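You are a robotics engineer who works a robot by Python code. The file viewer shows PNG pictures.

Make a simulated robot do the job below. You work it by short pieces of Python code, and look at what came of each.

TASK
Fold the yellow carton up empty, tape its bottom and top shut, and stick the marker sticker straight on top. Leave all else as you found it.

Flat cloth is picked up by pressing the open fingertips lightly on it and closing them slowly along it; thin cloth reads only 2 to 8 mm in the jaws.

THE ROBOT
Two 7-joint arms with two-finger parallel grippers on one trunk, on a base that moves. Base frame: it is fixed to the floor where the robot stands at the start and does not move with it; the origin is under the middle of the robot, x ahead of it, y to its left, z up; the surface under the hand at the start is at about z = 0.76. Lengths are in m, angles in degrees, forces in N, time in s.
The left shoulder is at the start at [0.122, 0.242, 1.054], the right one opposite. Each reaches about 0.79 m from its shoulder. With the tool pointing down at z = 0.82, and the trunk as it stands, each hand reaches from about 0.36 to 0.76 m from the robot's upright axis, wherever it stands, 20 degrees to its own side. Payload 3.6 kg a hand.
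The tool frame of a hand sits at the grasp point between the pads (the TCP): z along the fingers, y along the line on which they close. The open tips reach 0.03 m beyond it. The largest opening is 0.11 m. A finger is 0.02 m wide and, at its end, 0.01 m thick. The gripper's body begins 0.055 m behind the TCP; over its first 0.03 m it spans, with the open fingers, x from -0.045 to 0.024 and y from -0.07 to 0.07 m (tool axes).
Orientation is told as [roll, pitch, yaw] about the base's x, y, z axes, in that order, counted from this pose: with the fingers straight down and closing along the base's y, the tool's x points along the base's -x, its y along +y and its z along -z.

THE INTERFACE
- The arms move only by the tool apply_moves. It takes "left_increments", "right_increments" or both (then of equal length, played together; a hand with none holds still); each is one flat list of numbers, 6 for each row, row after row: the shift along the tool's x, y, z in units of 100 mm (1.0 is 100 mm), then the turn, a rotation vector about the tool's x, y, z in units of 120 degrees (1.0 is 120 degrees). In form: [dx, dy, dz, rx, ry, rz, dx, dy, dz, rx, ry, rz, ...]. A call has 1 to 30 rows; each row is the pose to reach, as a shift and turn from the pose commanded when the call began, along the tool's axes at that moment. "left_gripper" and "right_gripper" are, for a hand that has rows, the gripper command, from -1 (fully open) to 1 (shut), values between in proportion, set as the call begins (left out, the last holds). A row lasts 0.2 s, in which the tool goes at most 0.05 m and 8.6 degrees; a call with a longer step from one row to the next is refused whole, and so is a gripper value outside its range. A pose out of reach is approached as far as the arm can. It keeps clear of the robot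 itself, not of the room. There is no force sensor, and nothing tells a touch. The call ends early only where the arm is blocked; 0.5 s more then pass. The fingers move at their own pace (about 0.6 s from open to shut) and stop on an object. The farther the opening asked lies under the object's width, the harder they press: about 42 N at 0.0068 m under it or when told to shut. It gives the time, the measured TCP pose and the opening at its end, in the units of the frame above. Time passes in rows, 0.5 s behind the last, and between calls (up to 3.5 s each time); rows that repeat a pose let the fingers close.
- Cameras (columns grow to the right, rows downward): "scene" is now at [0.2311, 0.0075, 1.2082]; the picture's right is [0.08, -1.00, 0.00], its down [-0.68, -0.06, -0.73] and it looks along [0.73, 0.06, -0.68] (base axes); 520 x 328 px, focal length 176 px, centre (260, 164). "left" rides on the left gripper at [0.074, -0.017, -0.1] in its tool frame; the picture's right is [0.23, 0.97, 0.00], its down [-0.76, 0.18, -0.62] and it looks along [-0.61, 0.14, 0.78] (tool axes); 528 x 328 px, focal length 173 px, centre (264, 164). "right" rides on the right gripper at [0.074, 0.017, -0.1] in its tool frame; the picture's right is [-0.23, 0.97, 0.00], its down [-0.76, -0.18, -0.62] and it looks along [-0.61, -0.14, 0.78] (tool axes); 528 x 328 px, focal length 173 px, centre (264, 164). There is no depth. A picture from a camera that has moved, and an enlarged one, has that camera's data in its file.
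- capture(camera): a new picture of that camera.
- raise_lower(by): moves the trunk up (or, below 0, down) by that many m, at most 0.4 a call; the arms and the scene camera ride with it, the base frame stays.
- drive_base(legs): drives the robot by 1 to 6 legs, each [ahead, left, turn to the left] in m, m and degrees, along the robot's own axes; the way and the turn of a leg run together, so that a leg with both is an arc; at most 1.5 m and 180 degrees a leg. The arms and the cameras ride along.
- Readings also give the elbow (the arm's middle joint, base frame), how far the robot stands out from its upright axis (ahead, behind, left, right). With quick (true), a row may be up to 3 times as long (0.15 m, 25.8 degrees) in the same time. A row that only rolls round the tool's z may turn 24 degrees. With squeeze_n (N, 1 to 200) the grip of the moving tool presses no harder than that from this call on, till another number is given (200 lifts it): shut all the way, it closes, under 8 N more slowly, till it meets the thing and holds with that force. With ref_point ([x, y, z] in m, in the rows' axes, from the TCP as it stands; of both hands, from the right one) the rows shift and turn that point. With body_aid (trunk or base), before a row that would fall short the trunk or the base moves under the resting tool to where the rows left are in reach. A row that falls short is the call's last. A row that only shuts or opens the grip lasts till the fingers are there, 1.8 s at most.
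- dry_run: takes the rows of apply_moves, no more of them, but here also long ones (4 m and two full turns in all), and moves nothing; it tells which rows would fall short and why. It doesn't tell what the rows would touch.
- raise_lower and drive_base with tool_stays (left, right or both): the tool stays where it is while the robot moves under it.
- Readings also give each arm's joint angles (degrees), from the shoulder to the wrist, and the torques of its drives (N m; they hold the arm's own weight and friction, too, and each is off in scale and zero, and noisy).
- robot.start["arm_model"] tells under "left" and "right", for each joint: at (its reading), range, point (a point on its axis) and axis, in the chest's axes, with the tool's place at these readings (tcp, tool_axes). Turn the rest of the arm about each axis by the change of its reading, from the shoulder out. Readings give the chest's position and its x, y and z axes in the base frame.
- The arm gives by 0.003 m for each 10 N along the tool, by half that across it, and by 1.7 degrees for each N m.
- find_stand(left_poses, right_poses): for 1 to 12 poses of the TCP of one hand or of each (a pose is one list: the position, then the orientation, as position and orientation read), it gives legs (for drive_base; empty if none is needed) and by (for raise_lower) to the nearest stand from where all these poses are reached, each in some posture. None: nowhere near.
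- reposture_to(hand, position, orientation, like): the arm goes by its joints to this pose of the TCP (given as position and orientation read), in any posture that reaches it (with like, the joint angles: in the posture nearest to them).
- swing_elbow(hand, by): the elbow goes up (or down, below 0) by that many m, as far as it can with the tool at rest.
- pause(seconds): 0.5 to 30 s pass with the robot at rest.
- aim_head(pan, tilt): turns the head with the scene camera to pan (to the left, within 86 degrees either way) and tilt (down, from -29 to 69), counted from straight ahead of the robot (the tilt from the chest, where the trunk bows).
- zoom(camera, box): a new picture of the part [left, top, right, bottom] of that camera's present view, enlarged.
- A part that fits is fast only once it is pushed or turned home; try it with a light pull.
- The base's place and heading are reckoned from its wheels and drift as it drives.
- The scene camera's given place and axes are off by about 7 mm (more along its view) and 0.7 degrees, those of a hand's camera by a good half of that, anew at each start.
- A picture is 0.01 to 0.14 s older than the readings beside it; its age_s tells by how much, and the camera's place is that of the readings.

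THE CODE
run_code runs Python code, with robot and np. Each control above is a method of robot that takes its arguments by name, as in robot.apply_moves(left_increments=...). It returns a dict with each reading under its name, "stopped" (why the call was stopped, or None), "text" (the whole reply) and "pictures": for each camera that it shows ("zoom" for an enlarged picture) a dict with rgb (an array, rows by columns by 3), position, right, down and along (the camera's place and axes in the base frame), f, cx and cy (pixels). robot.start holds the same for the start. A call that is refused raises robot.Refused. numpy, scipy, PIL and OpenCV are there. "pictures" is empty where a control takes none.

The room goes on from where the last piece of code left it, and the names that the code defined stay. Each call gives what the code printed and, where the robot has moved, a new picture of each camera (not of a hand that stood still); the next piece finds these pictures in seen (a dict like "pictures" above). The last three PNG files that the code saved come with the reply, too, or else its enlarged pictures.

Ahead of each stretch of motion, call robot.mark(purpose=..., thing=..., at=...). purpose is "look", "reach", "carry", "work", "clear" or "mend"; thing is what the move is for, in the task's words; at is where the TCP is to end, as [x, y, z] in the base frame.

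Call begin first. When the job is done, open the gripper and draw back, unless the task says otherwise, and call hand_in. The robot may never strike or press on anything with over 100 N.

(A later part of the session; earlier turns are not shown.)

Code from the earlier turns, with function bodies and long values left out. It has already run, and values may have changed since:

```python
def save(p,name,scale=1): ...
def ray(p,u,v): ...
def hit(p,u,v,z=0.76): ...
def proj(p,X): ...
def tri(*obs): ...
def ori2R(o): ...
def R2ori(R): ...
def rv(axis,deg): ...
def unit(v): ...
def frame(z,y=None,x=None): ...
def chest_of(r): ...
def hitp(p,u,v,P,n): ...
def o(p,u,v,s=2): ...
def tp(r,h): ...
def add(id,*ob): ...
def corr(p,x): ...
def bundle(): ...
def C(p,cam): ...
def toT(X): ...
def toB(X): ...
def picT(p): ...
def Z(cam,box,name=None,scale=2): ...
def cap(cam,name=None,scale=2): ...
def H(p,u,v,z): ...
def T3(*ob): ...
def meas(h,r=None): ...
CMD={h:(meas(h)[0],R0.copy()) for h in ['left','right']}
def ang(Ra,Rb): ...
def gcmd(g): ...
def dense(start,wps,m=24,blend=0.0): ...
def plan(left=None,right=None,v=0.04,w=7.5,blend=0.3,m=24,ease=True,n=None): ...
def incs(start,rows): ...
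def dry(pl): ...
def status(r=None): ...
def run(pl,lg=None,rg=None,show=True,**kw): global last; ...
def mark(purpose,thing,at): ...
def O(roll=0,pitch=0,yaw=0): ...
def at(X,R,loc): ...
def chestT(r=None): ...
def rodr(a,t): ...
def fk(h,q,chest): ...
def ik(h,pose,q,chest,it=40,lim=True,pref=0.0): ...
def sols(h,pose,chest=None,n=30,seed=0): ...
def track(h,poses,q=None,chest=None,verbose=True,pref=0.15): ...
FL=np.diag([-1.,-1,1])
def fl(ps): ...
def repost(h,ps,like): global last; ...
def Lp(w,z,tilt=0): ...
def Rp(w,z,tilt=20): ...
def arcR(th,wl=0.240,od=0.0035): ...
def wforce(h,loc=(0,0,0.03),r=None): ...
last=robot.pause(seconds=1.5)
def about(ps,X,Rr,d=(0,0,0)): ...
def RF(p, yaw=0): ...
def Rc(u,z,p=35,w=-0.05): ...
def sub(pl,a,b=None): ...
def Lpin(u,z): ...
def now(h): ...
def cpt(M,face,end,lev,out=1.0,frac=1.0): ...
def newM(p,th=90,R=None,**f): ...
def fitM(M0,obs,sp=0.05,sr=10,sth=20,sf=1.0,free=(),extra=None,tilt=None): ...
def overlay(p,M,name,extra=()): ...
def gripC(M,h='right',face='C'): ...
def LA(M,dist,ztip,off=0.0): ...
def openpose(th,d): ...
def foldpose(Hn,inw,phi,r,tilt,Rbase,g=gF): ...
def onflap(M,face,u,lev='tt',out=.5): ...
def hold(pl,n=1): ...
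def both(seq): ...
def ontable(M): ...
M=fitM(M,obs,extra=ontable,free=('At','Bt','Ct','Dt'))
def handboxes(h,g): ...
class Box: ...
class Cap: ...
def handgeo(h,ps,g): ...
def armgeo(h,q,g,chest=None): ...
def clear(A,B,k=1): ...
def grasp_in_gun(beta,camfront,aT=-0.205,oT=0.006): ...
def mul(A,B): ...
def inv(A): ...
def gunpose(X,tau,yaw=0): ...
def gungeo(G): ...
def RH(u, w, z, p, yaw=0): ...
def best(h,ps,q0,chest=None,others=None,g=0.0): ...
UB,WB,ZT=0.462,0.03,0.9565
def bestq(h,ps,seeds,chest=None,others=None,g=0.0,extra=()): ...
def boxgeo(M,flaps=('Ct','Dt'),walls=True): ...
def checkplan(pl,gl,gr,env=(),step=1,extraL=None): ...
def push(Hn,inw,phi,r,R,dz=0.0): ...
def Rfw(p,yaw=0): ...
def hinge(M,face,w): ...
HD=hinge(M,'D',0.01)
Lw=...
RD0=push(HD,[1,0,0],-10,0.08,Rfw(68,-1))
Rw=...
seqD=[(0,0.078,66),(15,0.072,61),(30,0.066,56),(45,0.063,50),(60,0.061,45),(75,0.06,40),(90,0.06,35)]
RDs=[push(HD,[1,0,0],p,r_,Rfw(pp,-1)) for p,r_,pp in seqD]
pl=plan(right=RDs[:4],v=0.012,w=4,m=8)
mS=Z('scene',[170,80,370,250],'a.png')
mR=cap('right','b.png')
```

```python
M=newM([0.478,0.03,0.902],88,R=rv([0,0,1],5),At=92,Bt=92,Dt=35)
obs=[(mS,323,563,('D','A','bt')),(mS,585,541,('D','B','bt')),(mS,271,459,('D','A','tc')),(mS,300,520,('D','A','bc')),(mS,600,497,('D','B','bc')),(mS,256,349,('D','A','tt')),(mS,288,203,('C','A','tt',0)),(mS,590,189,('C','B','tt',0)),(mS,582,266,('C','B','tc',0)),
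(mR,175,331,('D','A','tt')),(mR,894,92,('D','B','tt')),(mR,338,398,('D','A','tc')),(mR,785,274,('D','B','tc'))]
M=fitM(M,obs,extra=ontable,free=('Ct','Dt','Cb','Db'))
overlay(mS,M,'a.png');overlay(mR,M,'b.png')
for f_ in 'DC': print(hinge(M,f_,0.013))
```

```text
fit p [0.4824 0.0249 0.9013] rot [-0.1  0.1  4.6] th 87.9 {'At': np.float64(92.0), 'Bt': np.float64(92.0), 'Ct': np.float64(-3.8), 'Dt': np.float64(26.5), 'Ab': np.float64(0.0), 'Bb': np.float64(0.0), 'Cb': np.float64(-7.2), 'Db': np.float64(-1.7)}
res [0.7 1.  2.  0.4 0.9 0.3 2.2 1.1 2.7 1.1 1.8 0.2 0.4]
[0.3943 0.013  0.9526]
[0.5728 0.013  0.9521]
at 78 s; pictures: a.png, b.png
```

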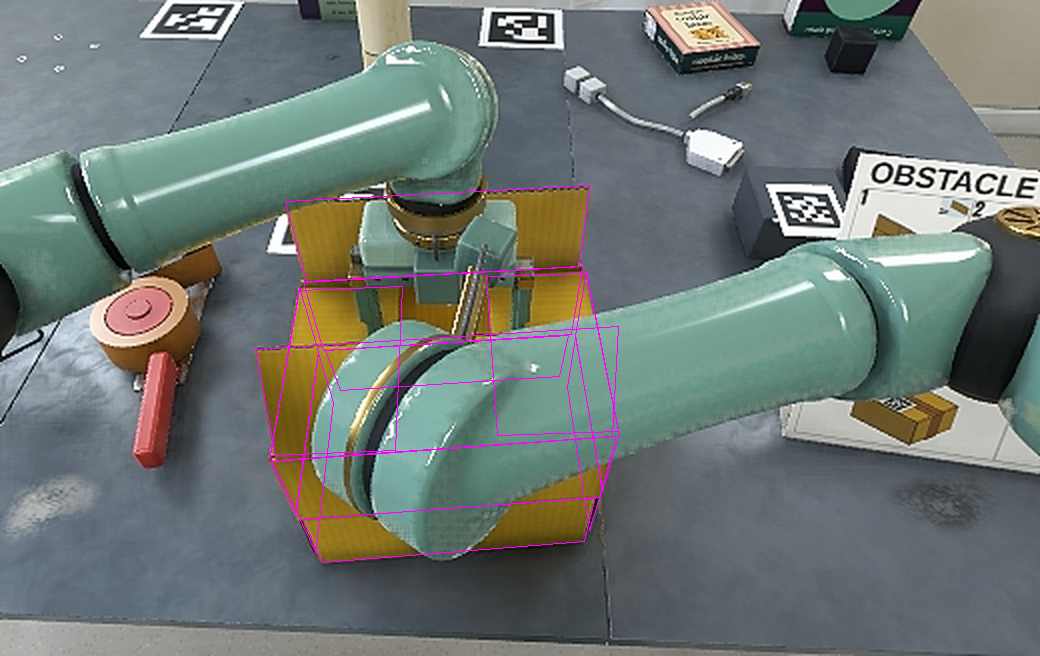

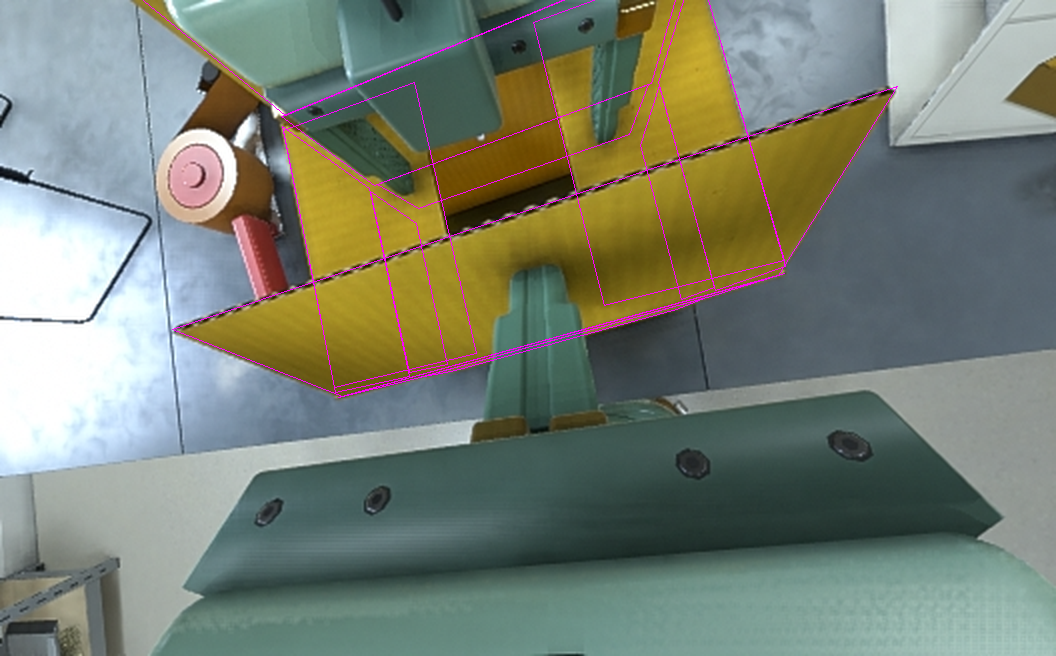

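```python
ex=M['R'][:,0]*[1,1,0]; ex=unit(ex); HD=hinge(M,'D',0.010)
P,R=meas('right'); c=P+0.03*R[:,2]-hinge(M,'D',0.013); print(c@ex,c[2],np.hypot(c@ex,c[2]))
RDs=[push(HD,ex,p,r_,Rfw(pp,yy),dz=0.003) for p,r_,pp,yy in [(36,0.051,48,0),(48,0.050,45,2),(60,0.049,42,3.5),(70,0.049,40,4.6)]]
print(RDs[0][0],CMD['right'][0])
pl=plan(right=RDs,v=0.009,w=4,m=8)
mark('work','yellow carton',RDs[-1][0]); run(pl)
print(wforce('left'),wforce('right'))
mS=Z('scene',[170,80,370,250],'a.png'); mR=cap('right','b.png')
```

```text
0.01614945520437446 0.05185424895746449 0.05431084641524936
[0.4023 0.0122 1.0176] [0.395  0.0103 1.0237]
left P [0.5022 0.0263 0.9794] err mm [ 0.2 -1.4  4.4] rot err [-0.7  0.  -0.3] w 0.1099 q [76.0, 11.0, -78.2, 77.2, 107.5, -113.4, -79.4] elb [0.35 0.27 1.16]
right P [0.4126 0.0155 0.9984] err mm [-3.1  3.8  4.6] rot err [-0.2 -0.5 -0.2] w 0.0 q [72.0, 11.9, -98.5, 119.6, 59.4, -127.0, -35.5] elb [ 0.34 -0.28  1.13]
t 79.6 stopped None chest [0.0329 0.0009 1.2598]
[-0.8207 -0.8034  0.0084] [-0.9631  0.6267 -1.1084]
at 80 s; pictures: scene, right, a.png, b.png
```

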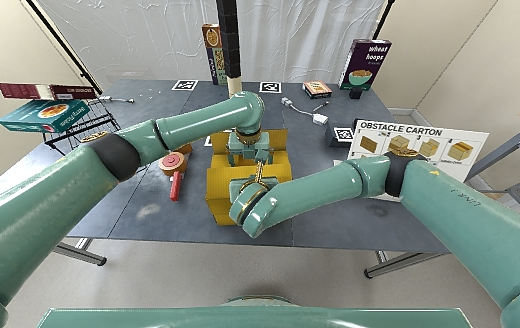

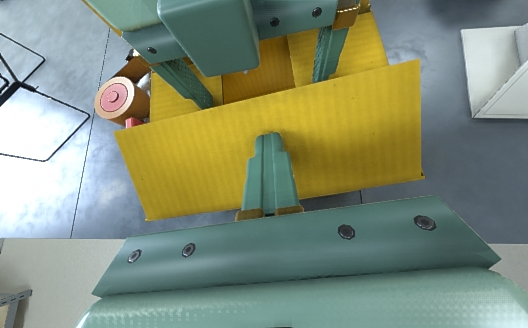

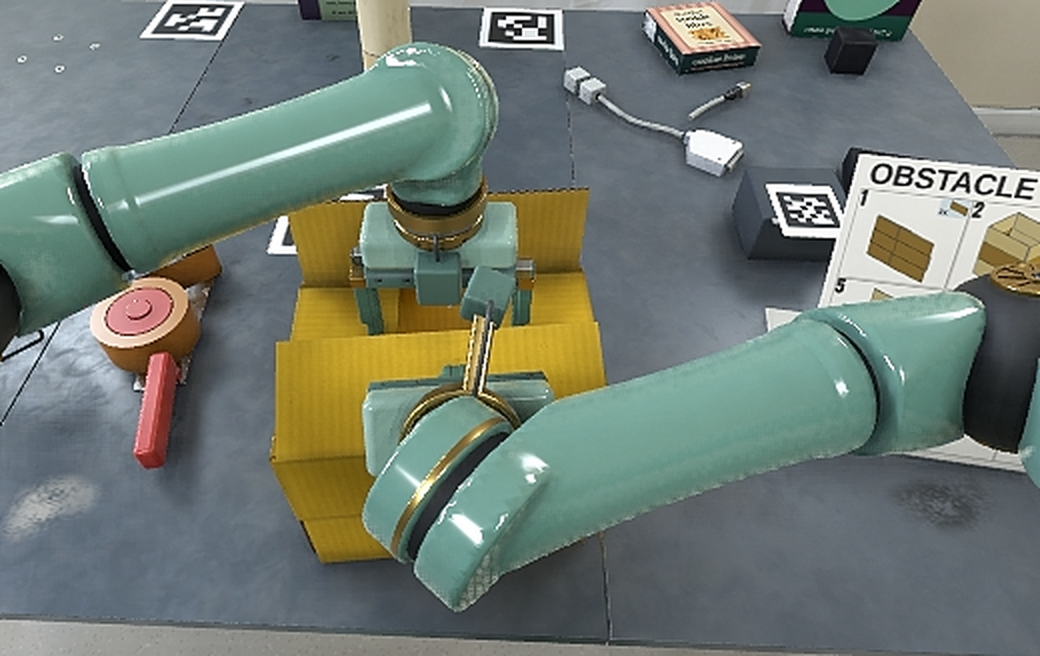

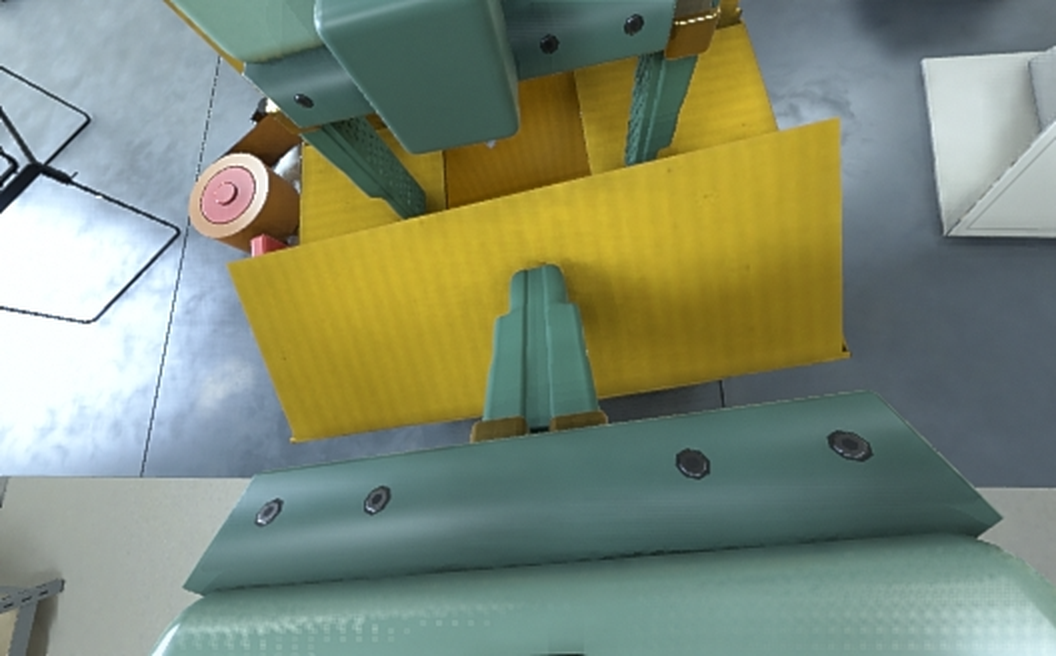

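```python
HC=hinge(M,'C',0.026); Rv=O(0,0,4.6)@FL
LC0=push(HC,-ex,-13,0.08,Rv)
Lw=[(np.array([0.506,0.027,1.03]),O()@FL),(np.array([0.525,0.027,1.10]),O(0,0,2)@FL),(LC0[0]+[0,0,0.042],Rv),LC0]
Rw=[push(HD,ex,76,0.049,Rfw(38,4.6),dz=0.003),push(HD,ex,90,0.05,Rfw(35,4.6),dz=0.004),push(HD,ex,90,0.05,Rfw(35,4.6),dz=0.007),push(HD,ex,90,0.05,Rfw(35,4.6),dz=0.007)]
pl=plan(left=Lw,right=Rw,v=0.03,blend=0.25); dry(pl)
M['f']['Dt']=80; checkplan({'left':pl['left']},0.11,0,boxgeo(M,('Ct',),False))
mark('reach','yellow carton',LC0[0]); run(sub(pl,0,3),show=False); run(sub(pl,3),lg=gcmd(0.045))
print(wforce('left'),wforce('right'))
mS=Z('scene',[170,80,370,250],'a.png'); mR=cap('right','b.png'); mL=cap('left','c.png')
```

```text
DRY 9 every row is in reach
{'hands': ((0.043, 'l.ring', 'r.cam'), 0), 'left': ((0.011, 'l.f-1', 'Ct'), 7)}
left P [0.6039 0.0279 1.0574] err mm [ 1.4 -0.5  0.3] rot err [-0.8  0.2 -0.3] w 0.0445 q [88.8, -5.5, -72.7, 34.3, 110.8, -115.8, -99.1] elb [0.36 0.18 1.23]
right P [0.4186 0.0151 0.9794] err mm [-1.3  3.1  4.9] rot err [-0.1 -0.7 -0.3] w 0.0 q [70.4, 11.6, -103.4, 117.1, 49.7, -124.6, -34.2] elb [ 0.33 -0.28  1.12]
t 82.8 stopped None chest [0.0333 0.0009 1.2598]
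[ 0.7785 -0.0316 -0.0011] [-1.8872 -0.0097 -2.7541]
at 83 s; pictures: scene, right, left, a.png, b.png, c.png
```

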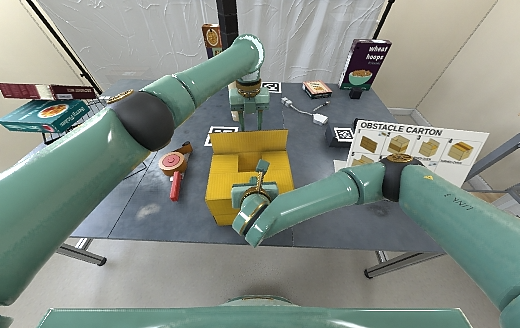

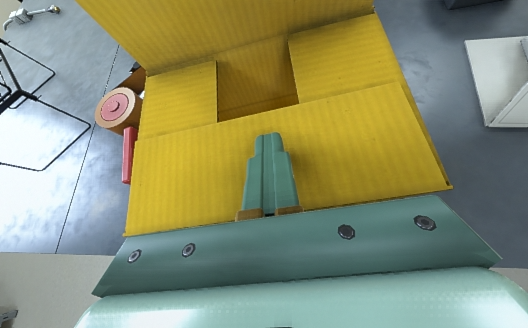

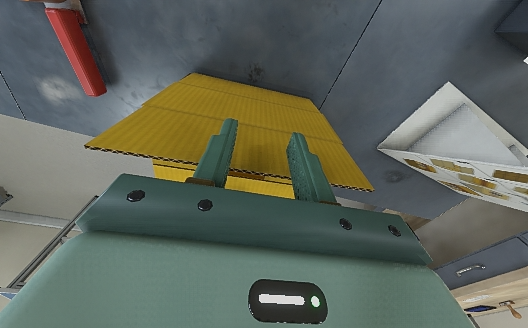

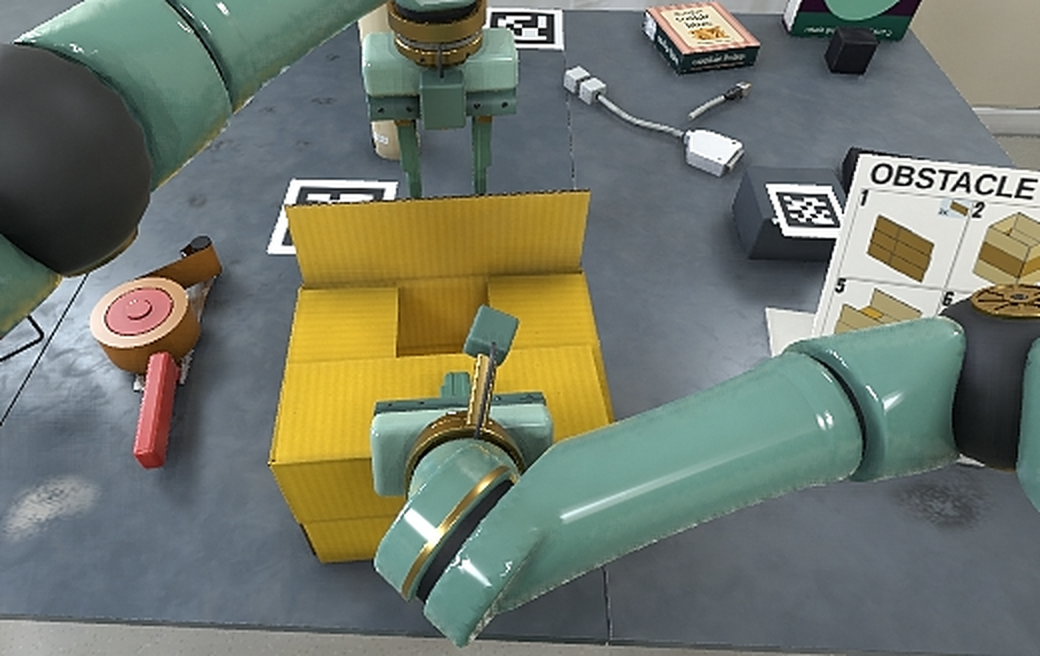

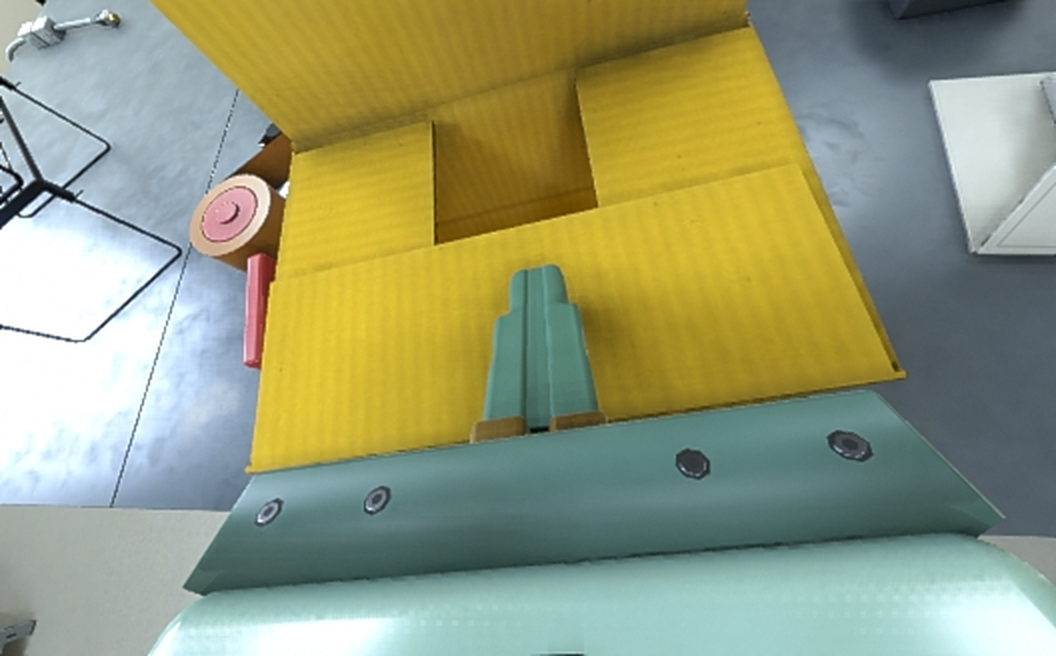

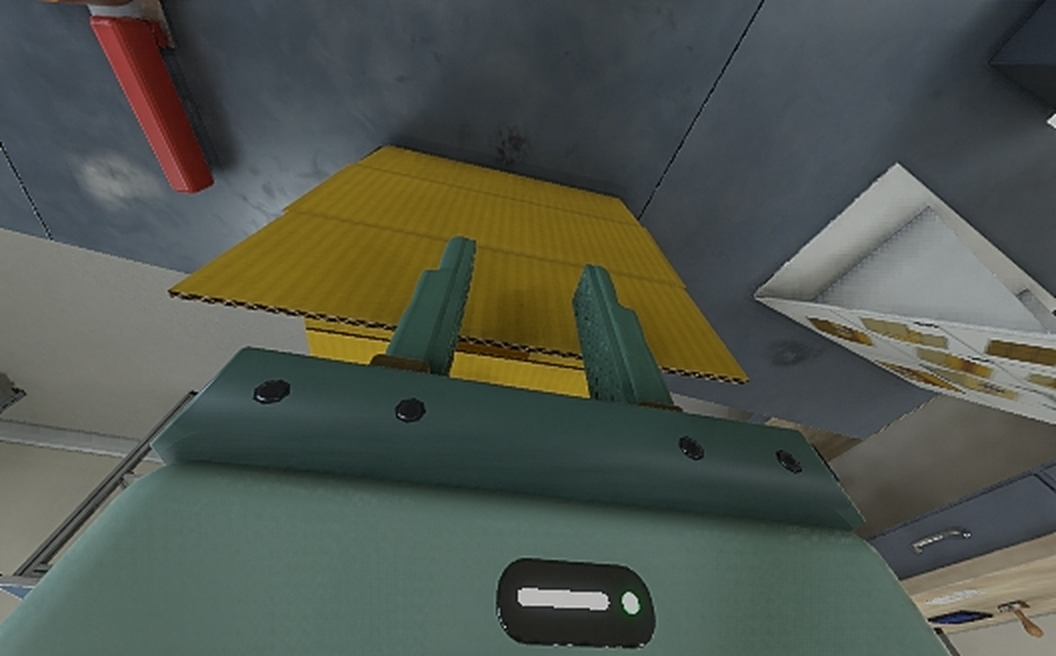

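```python
LCs=[push(HC,-ex,p,r_,Rv,dz=d) for p,r_,d in [(-2,0.080,0),(15,0.075,0.002),(30,0.070,0.003),(45,0.066,0.003),(60,0.063,0.003),(75,0.060,0.003),(90,0.058,0.004)]]
pl=plan(left=LCs,v=0.012,m=8); dry(pl); checkplan(pl,0.045,0)
mark('work','yellow carton',LCs[-1][0]); run(pl)
print(wforce('left'),wforce('right'))
mS=Z('scene',[170,100,340,240],'a.png'); mR=cap('right','b.png'); mL=cap('left','c.png')
```

```text
DRY 13 every row is in reach
{'hands': ((0.055, 'l.f1', 'r.f1'), 11)}
left P [0.5157 0.021  0.9878] err mm [ 1.8 -0.3  6.2] rot err [-0.4  0.1 -0.4] w 0.0445 q [77.5, 8.4, -77.7, 72.2, 108.3, -114.0, -76.9] elb [0.35 0.26 1.17]
right P [0.4183 0.0142 0.9758] err mm [-1.6  2.2  1.3] rot err [-0.1  0.1 -0.2] w 0.0 q [70.4, 11.7, -103.6, 116.9, 49.9, -123.8, -34.5] elb [ 0.33 -0.28  1.12]
t 85.7 stopped None chest [0.0331 0.0012 1.26  ]
[-0.7828 -0.9398  0.007 ] [0.8492 0.5568 1.2626]
at 86 s; pictures: scene, right, left, a.png, b.png, c.png
```

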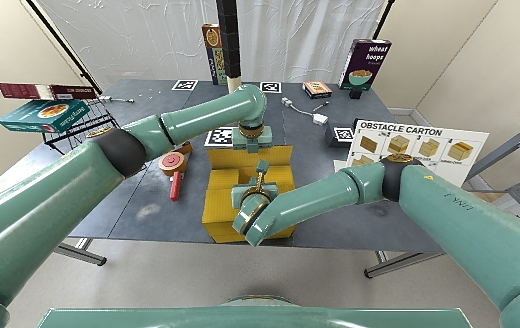

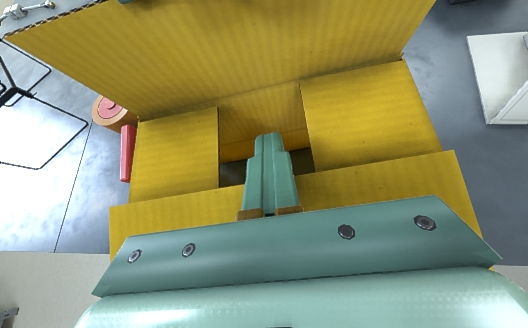

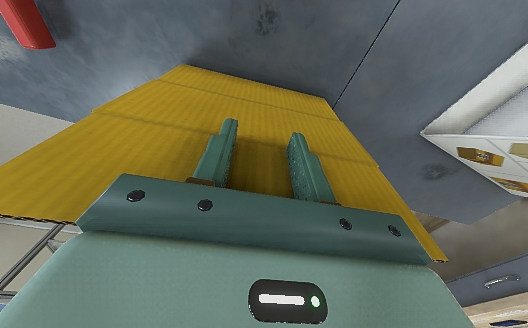

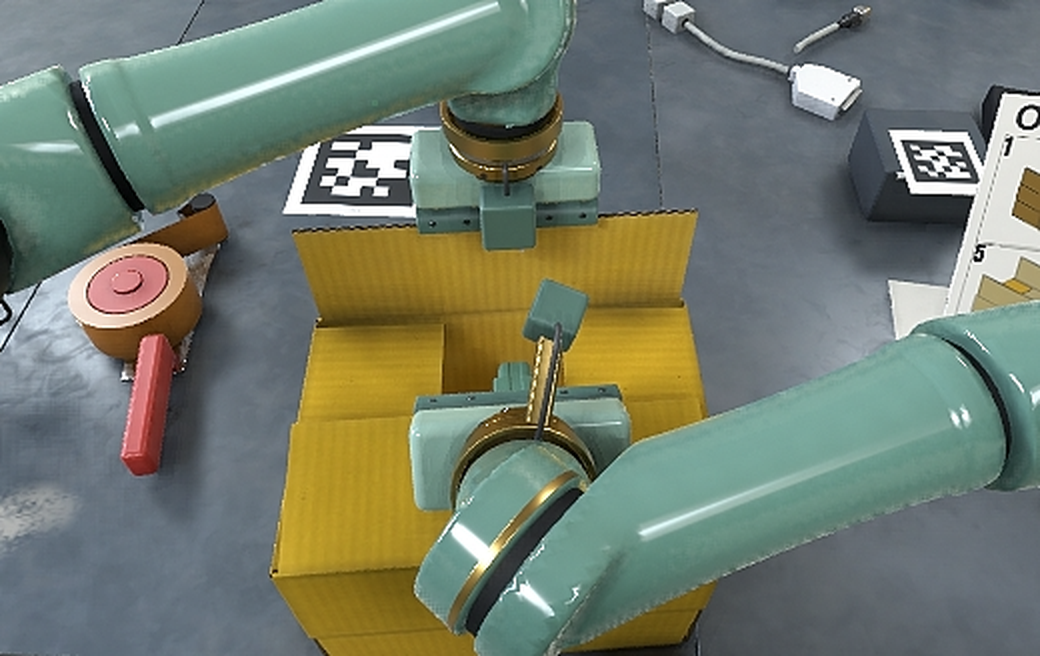

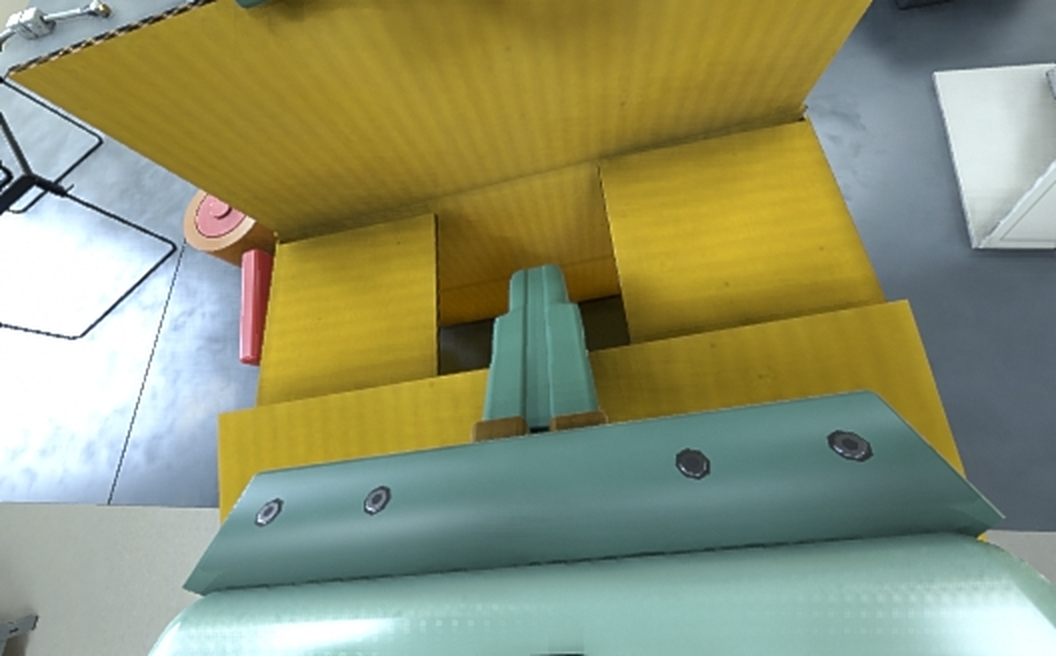

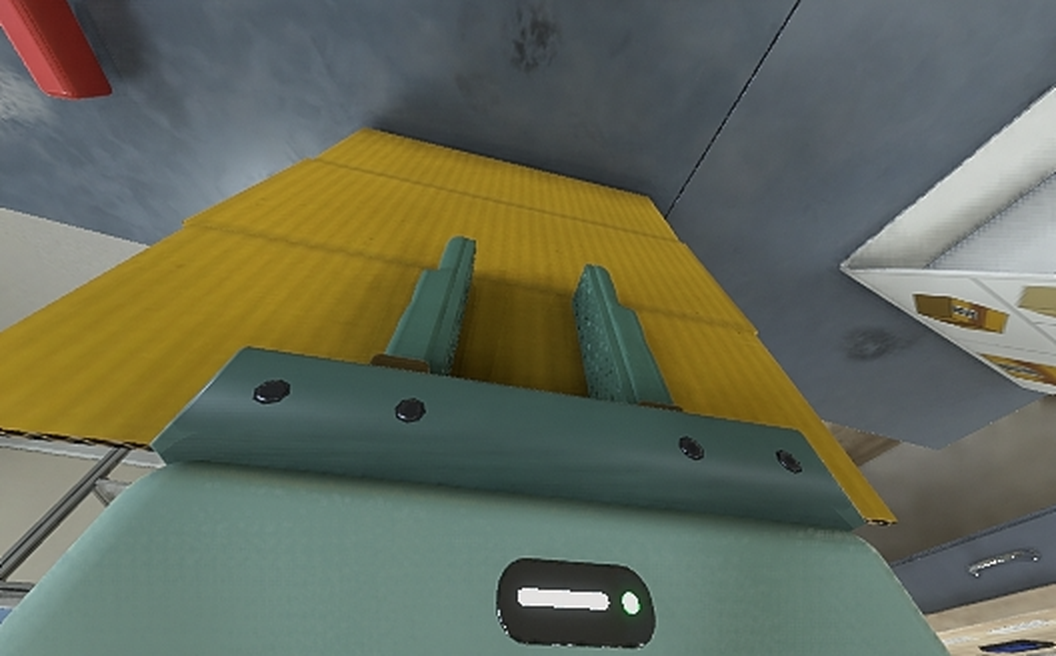

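```python
mS2=Z('scene',[195,195,305,255],'a.png')
M=newM([0.415,0.02,0.902],88,R=rv([0,0,1],3),At=90,Bt=88,Dt=78)
obs=[(mS,271,576,('D','A','tc')),(mS,311,638,('D','A','bc')),(mS,291,424,('D','A','tt')),(mS,292,232,('C','A','tt',0)),(mS,698,212,('C','B','tt',0)),(mS,684,303,('C','B','tc',0)),(mS,316,322,('C','A','tc',0)),(mS,443,323,('A','C','tt')),
(mR,218,415,('D','A','tt')),(mR,906,299,('D','B','tt')),(mR,8,72,('C','A','tt',0)),(mR,435,213,('A','C','tt')),(mR,599,166,('B','C','tt')),(mL,366,128,('C','A','bt')),(mL,647,194,('C','B','bt')),(mL,896,522,('C','B','tt')),(mL,183,222,('C','A','tc')),(mL,758,334,('C','B','tc'))]
M=fitM(M,obs,extra=ontable,free=('At','Bt','Ct','Dt','Cb','Db'))
overlay(mS2,M,'b.png');overlay(mR,M,'c.png')
for k in [('D','A','bt'),('D','B','bt')]: print(cpt(M,*k))
print('table edge',H(mS2,0,500,0.76))
```

```text
fit p [0.412  0.0206 0.901 ] rot [-0.  -0.6  4.2] th 87.8 {'At': np.float64(89.7), 'Bt': np.float64(93.0), 'Ct': np.float64(-0.5), 'Dt': np.float64(81.7), 'Ab': np.float64(0.0), 'Bb': np.float64(-0.0), 'Cb': np.float64(-1.4), 'Db': np.float64(-11.5)}
res [2.4 0.3 1.2 0.9 0.5 0.8 2.1 2.5 4.4 3.3 0.6 2.  2.5 2.2 3.4 0.8 1.  1.8]
[0.2938 0.1462 0.7608]
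[ 0.3123 -0.1072  0.7609]
table edge [0.3157 0.2242 0.76  ]
at 86 s; pictures: a.png, b.png, c.png
```

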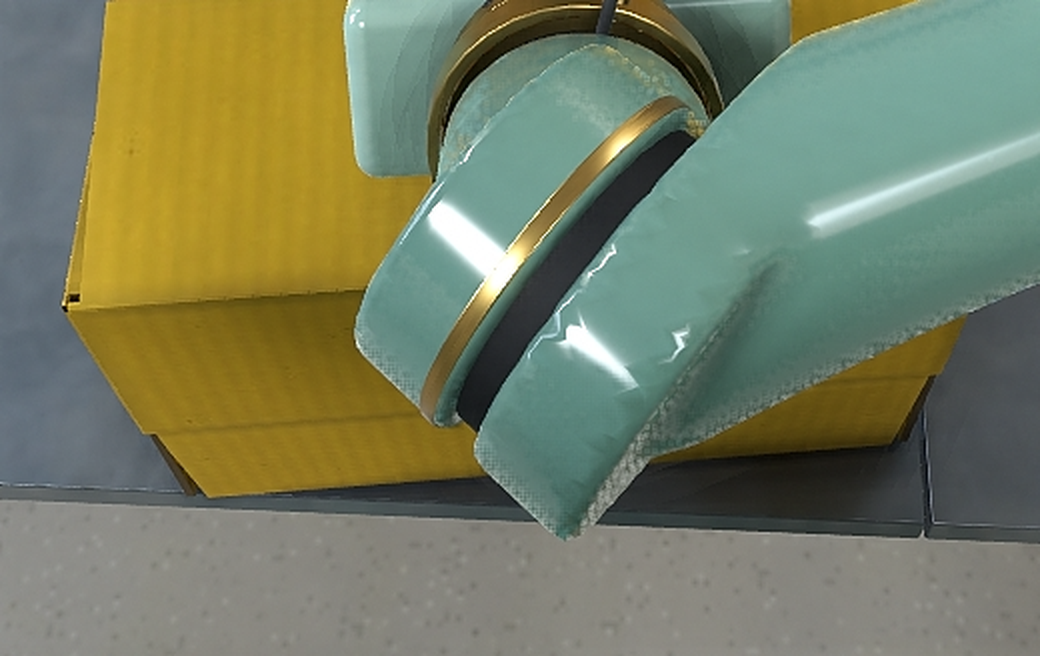

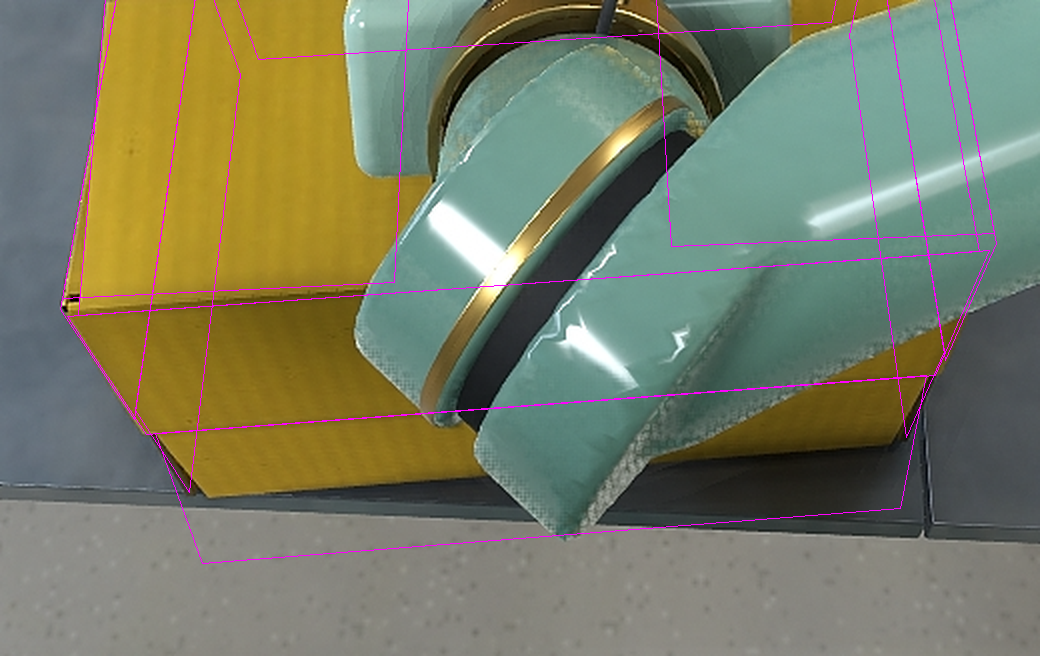

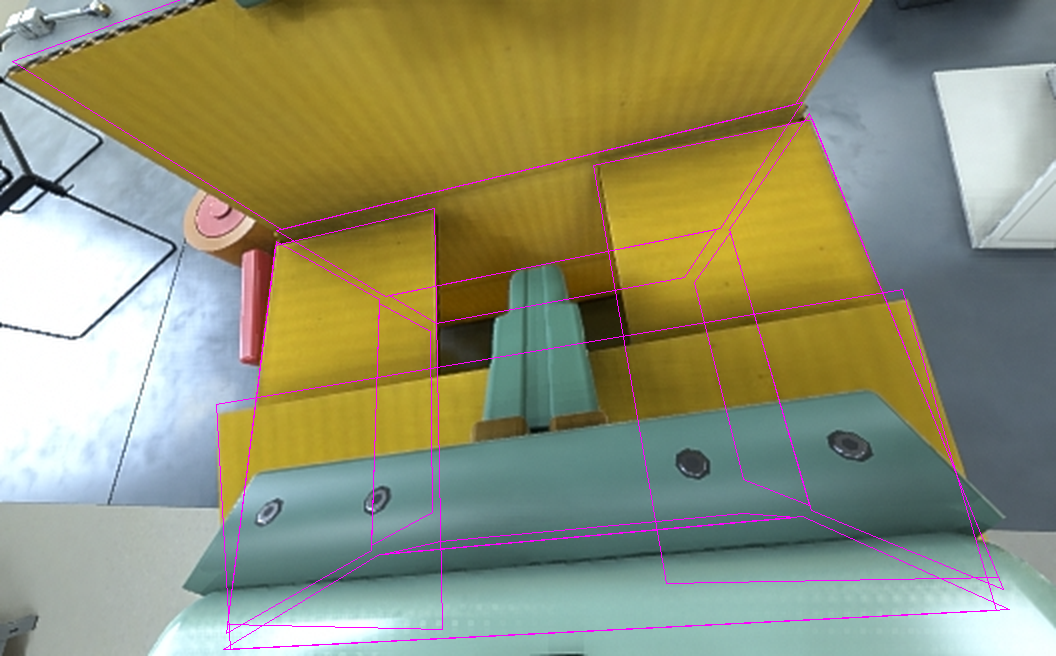

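```python
ex=unit(M['R'][:,0]*[1,1,0]); ey=np.cross([0,0,1],ex)
HC=hinge(M,'C',0.118); tipC=HC+ex*0.002+[0,0,0.09]; print(HC)
Rp_=frame([0,0,-1],x=ey)
Lg=at(tipC+[0,0,-0.028],Rp_,[0,0,0.03])
Lw=[(CMD['left'][0]+[0.006,0,0.04],CMD['left'][1]),(CMD['left'][0]+[0.006,0.02,0.115],O(0,0,20)@FL),(Lg[0]+[0,0,0.05],Rp_),Lg]
pl=plan(left=Lw,v=0.035,blend=0.25); dry(pl); checkplan(pl,0.035,0,boxgeo(M,('Ct',),False))
mark('mend','yellow carton',Lg[0]); run(pl,lg=gcmd(0.035))
mS=Z('scene',[170,100,340,255],'a.png'); mR=cap('right','b.png'); mL=cap('left','c.png')
```

```text
[0.4936 0.118  0.953 ]
DRY 16 every row is in reach
{'hands': ((0.057, 'l.f1', 'r.f1'), 0), 'left': ((0.001, 'l.F-1', 'Ct'), 0)}
left P [0.4982 0.1171 1.0449] err mm [ 2.6 -1.1 -0.1] rot err [-0.7  0.1 -0.2] w 0.0348 q [95.1, 28.1, -94.2, 91.7, 122.2, -102.8, 9.5] elb [0.34 0.36 1.26]
right P [0.4186 0.0143 0.9755] err mm [-1.3  2.3  1. ] rot err [-0.1  0.3 -0.3] w 0.0 q [70.4, 11.7, -103.5, 116.9, 50.0, -123.9, -34.4] elb [ 0.33 -0.28  1.12]
t 89.5 stopped None chest [0.0343 0.0016 1.2611]
at 89 s; pictures: scene, left, a.png, b.png, c.png
```

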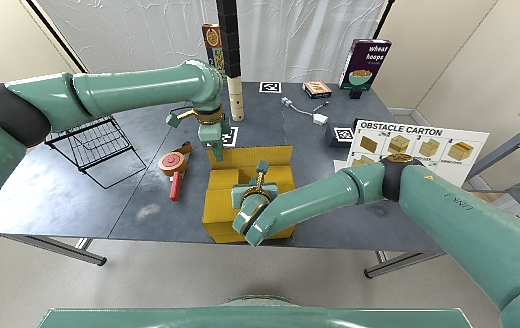

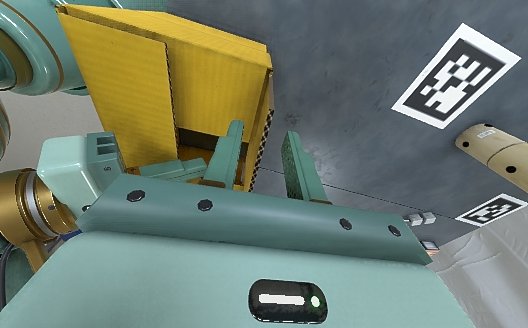

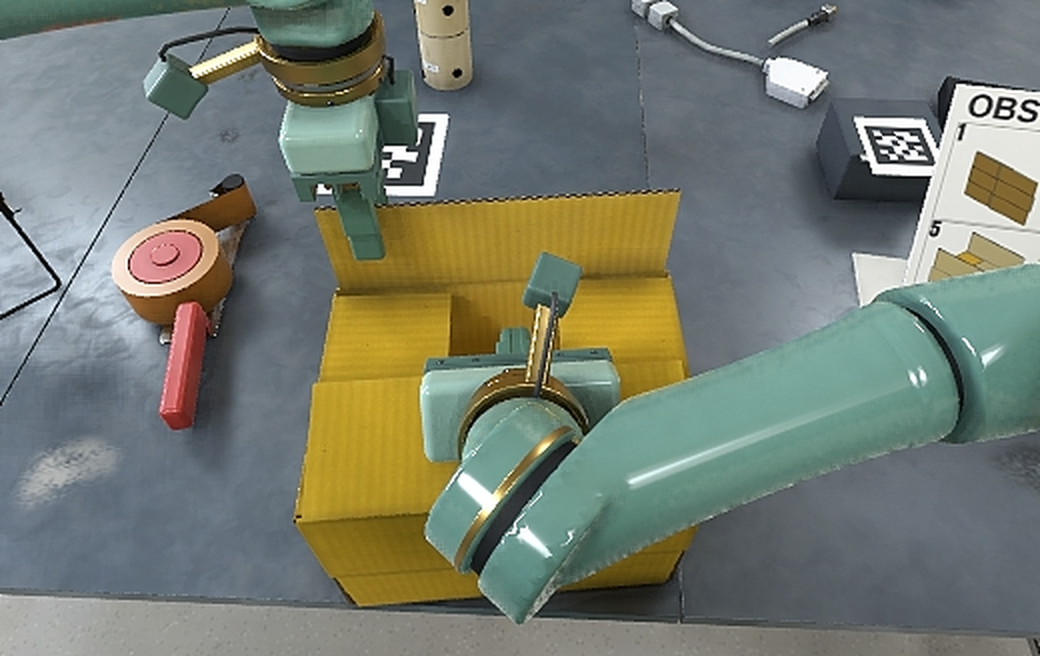

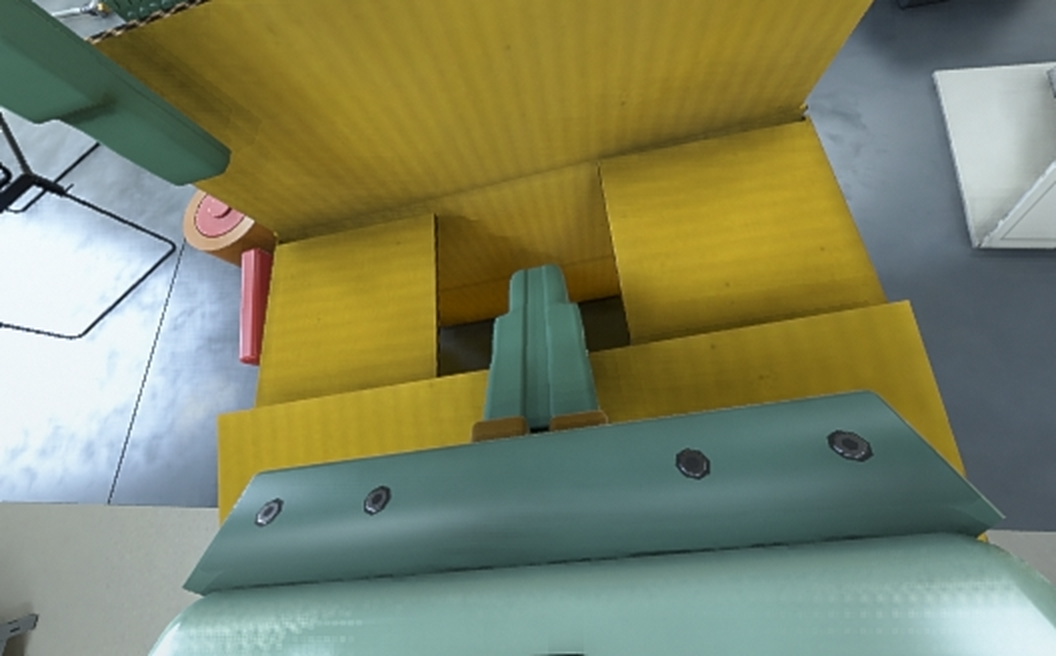

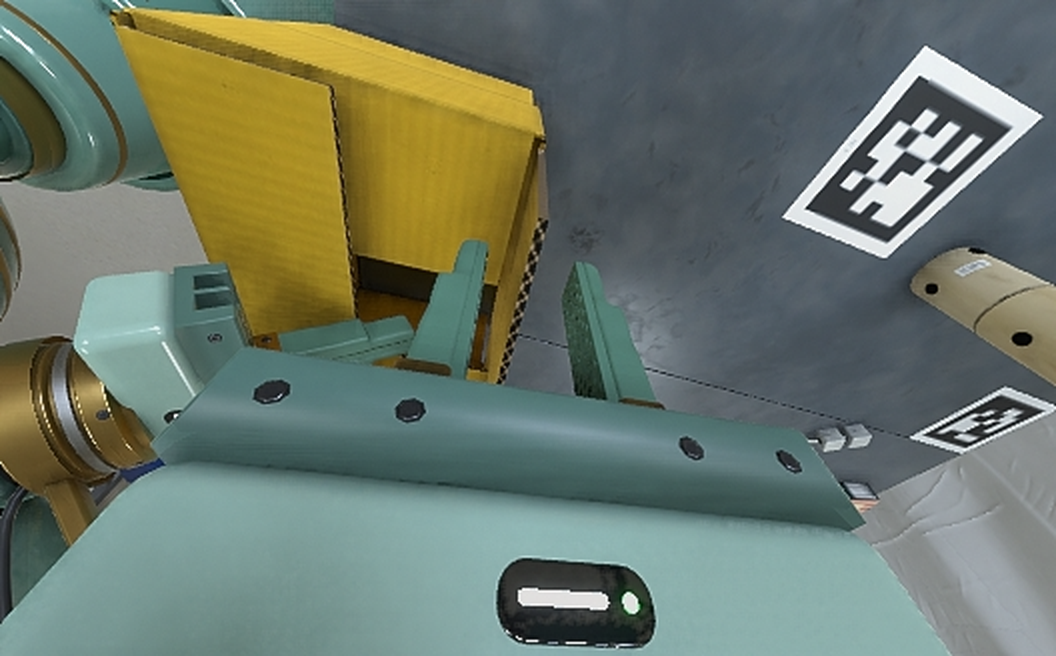

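```python
Lg2=(Lg[0]-0.0035*ex,Lg[1]); mark('mend','yellow carton',Lg2[0]); run({'left':[Lg2,Lg2]},lg=1,show=False); print(last['left_width'])
cB=M['p'].copy(); dB=np.array([0.475,0.022,cB[2]])-cB; Rr=rv([0,0,1],-4.2)
Lg3=about(Lg2,cB,Rr,dB); Lgm=about(Lg2,cB,rv([0,0,1],-0.8),dB*0.15)
HD=np.array([0.475-0.089,0.0,0.953]); e1=np.array([1.,0,0])
Rw=[(CMD['right'][0]+[0,-0.002,0.008],CMD['right'][1]),push(HD,e1,90,0.052,Rfw(35,0),dz=0.001)]
pl=plan(left=[Lgm,Lg3],right=Rw,v=0.012); checkplan(pl,0.003,0)
mark('mend','yellow carton',Lg3[0]); run(pl)
mS=Z('scene',[170,100,340,255],'a.png'); mR=cap('right','b.png'); mL=cap('left','c.png')
```

```text
0.0028
{'hands': ((0.078, 'l.body', 'r.cam'), 0)}
left P [0.5628 0.112  1.0451] err mm [ 0.8 -1.2  0.1] rot err [-0.5  0.3 -0.1] w 0.0028 q [93.2, 18.9, -91.1, 69.5, 123.0, -106.1, -6.0] elb [0.36 0.32 1.25]
right P [0.4116 0.0025 0.9827] err mm [-1.8  2.5  1.8] rot err [-0.2  0.1  0. ] w 0.0 q [67.3, 12.2, -100.0, 118.8, 54.6, -133.7, -29.5] elb [ 0.32 -0.28  1.11]
t 92.6 stopped None chest [0.0343 0.0016 1.2611]
at 93 s; pictures: scene, right, left, a.png, b.png, c.png
```

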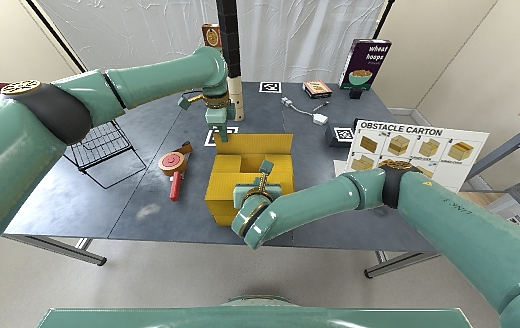

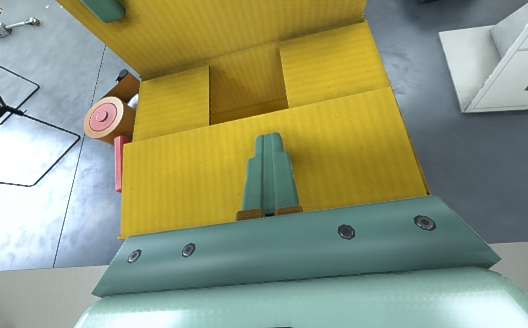

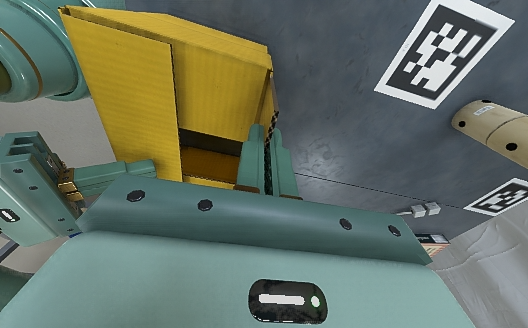

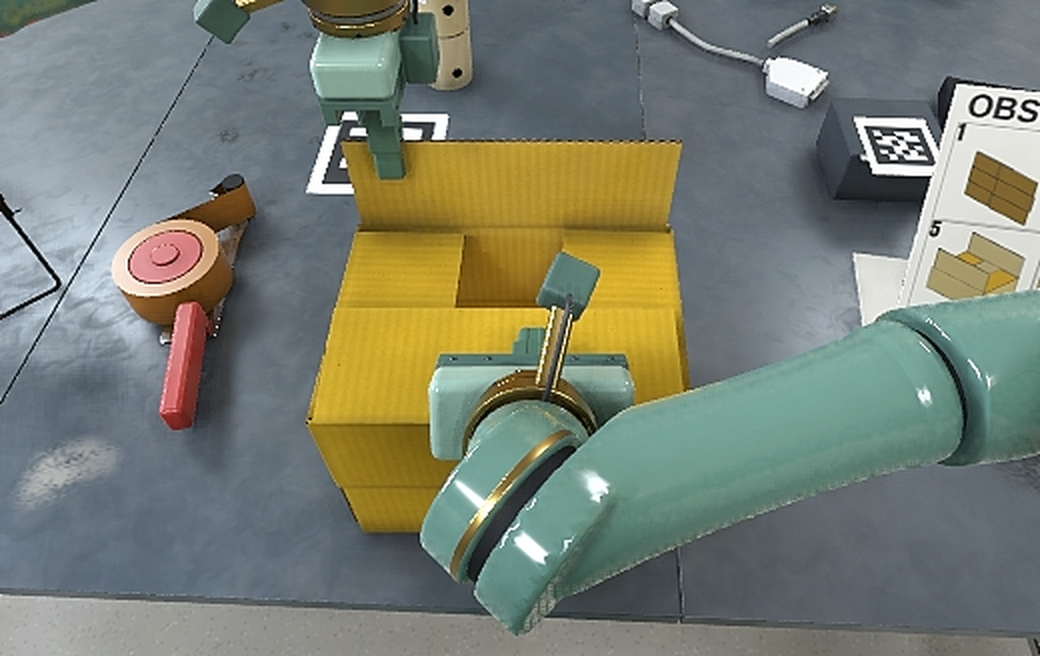

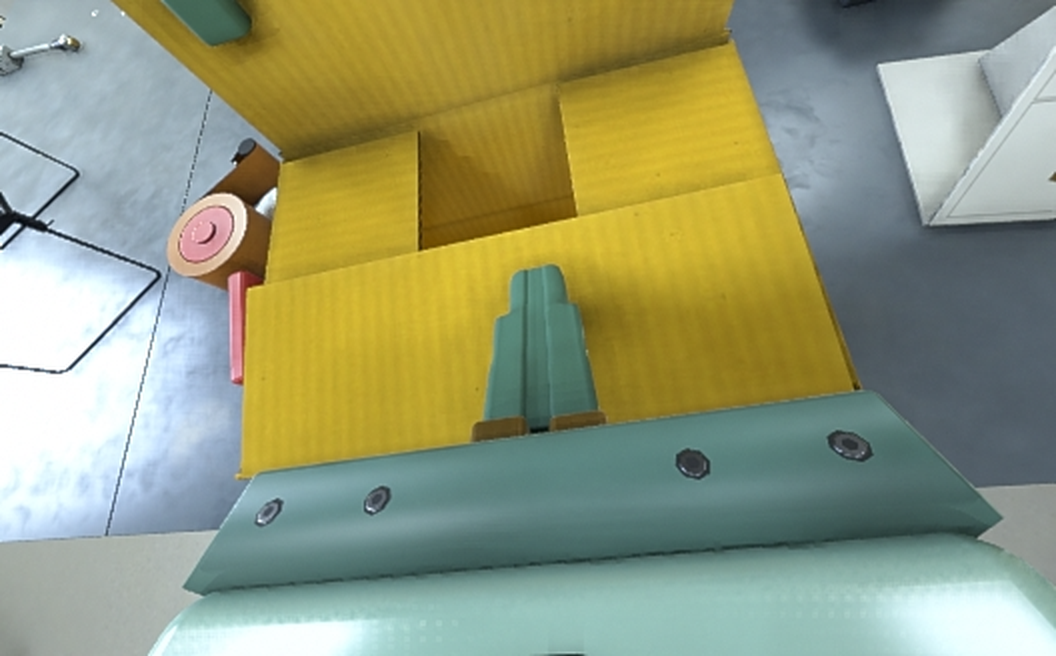

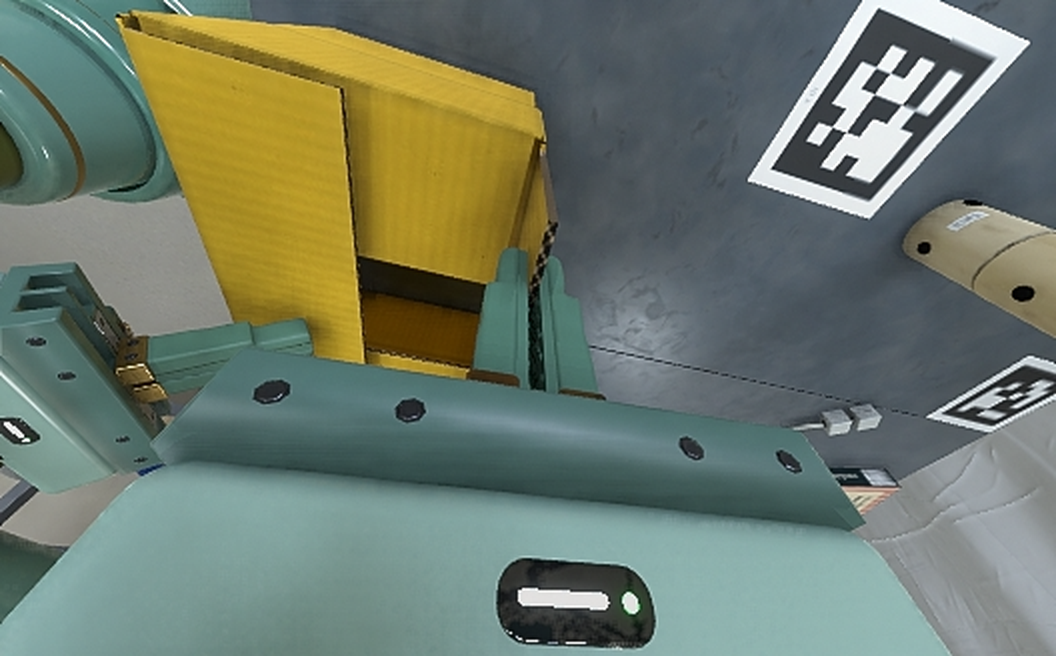

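```python
HC=np.array([CMD['left'][0][0]-0.002,0.113,0.953]); L0=CMD['left']
Lw=[about(L0,HC,rv([0,1,0],-a)) for a in (13,26,39,52)]
Rw=[push(HD+[0,-0.008,0],e1,90,0.052,Rfw(35,0),dz=0.006)]*4
pl=plan(left=Lw,right=Rw,w=6,v=0.02,blend=0,m=6); dry(pl); checkplan(pl,0.003,0)
```

```text
DRY 10 every row is in reach
{'hands': ((0.031, 'l.body', 'r.body'), 8)}
at 93 s; pictures: scene
```

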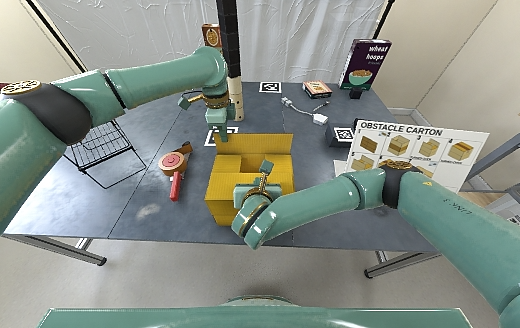

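```python
mark('work','yellow carton',Lw[-1][0]); run(pl)
print(last['left_joint torques'])
mS=Z('scene',[170,100,340,255],'a.png'); mR=cap('right','b.png'); mL=cap('left','c.png')
```

```text
left P [0.4887 0.1121 1.0106] err mm [-0.1 -1.  -0.6] rot err [-0.6  0.5 -0.4] w 0.0028 q [82.0, 34.5, -102.1, 122.7, 49.6, -101.1, 40.1] elb [0.32 0.4  1.19]
right P [ 0.4128 -0.0047  0.9792] err mm [-0.6  3.3  3.3] rot err [-0.1  0.1  0.1] w 0.0 q [67.4, 13.6, -100.9, 119.5, 53.3, -132.3, -29.7] elb [ 0.33 -0.29  1.11]
t 95.1 stopped None chest [0.0341 0.0015 1.2611]
[14.64, -0.25, 9.04, 1.29, -1.22, -0.76, 0.07]
at 95 s; pictures: scene, right, left, a.png, b.png, c.png
```

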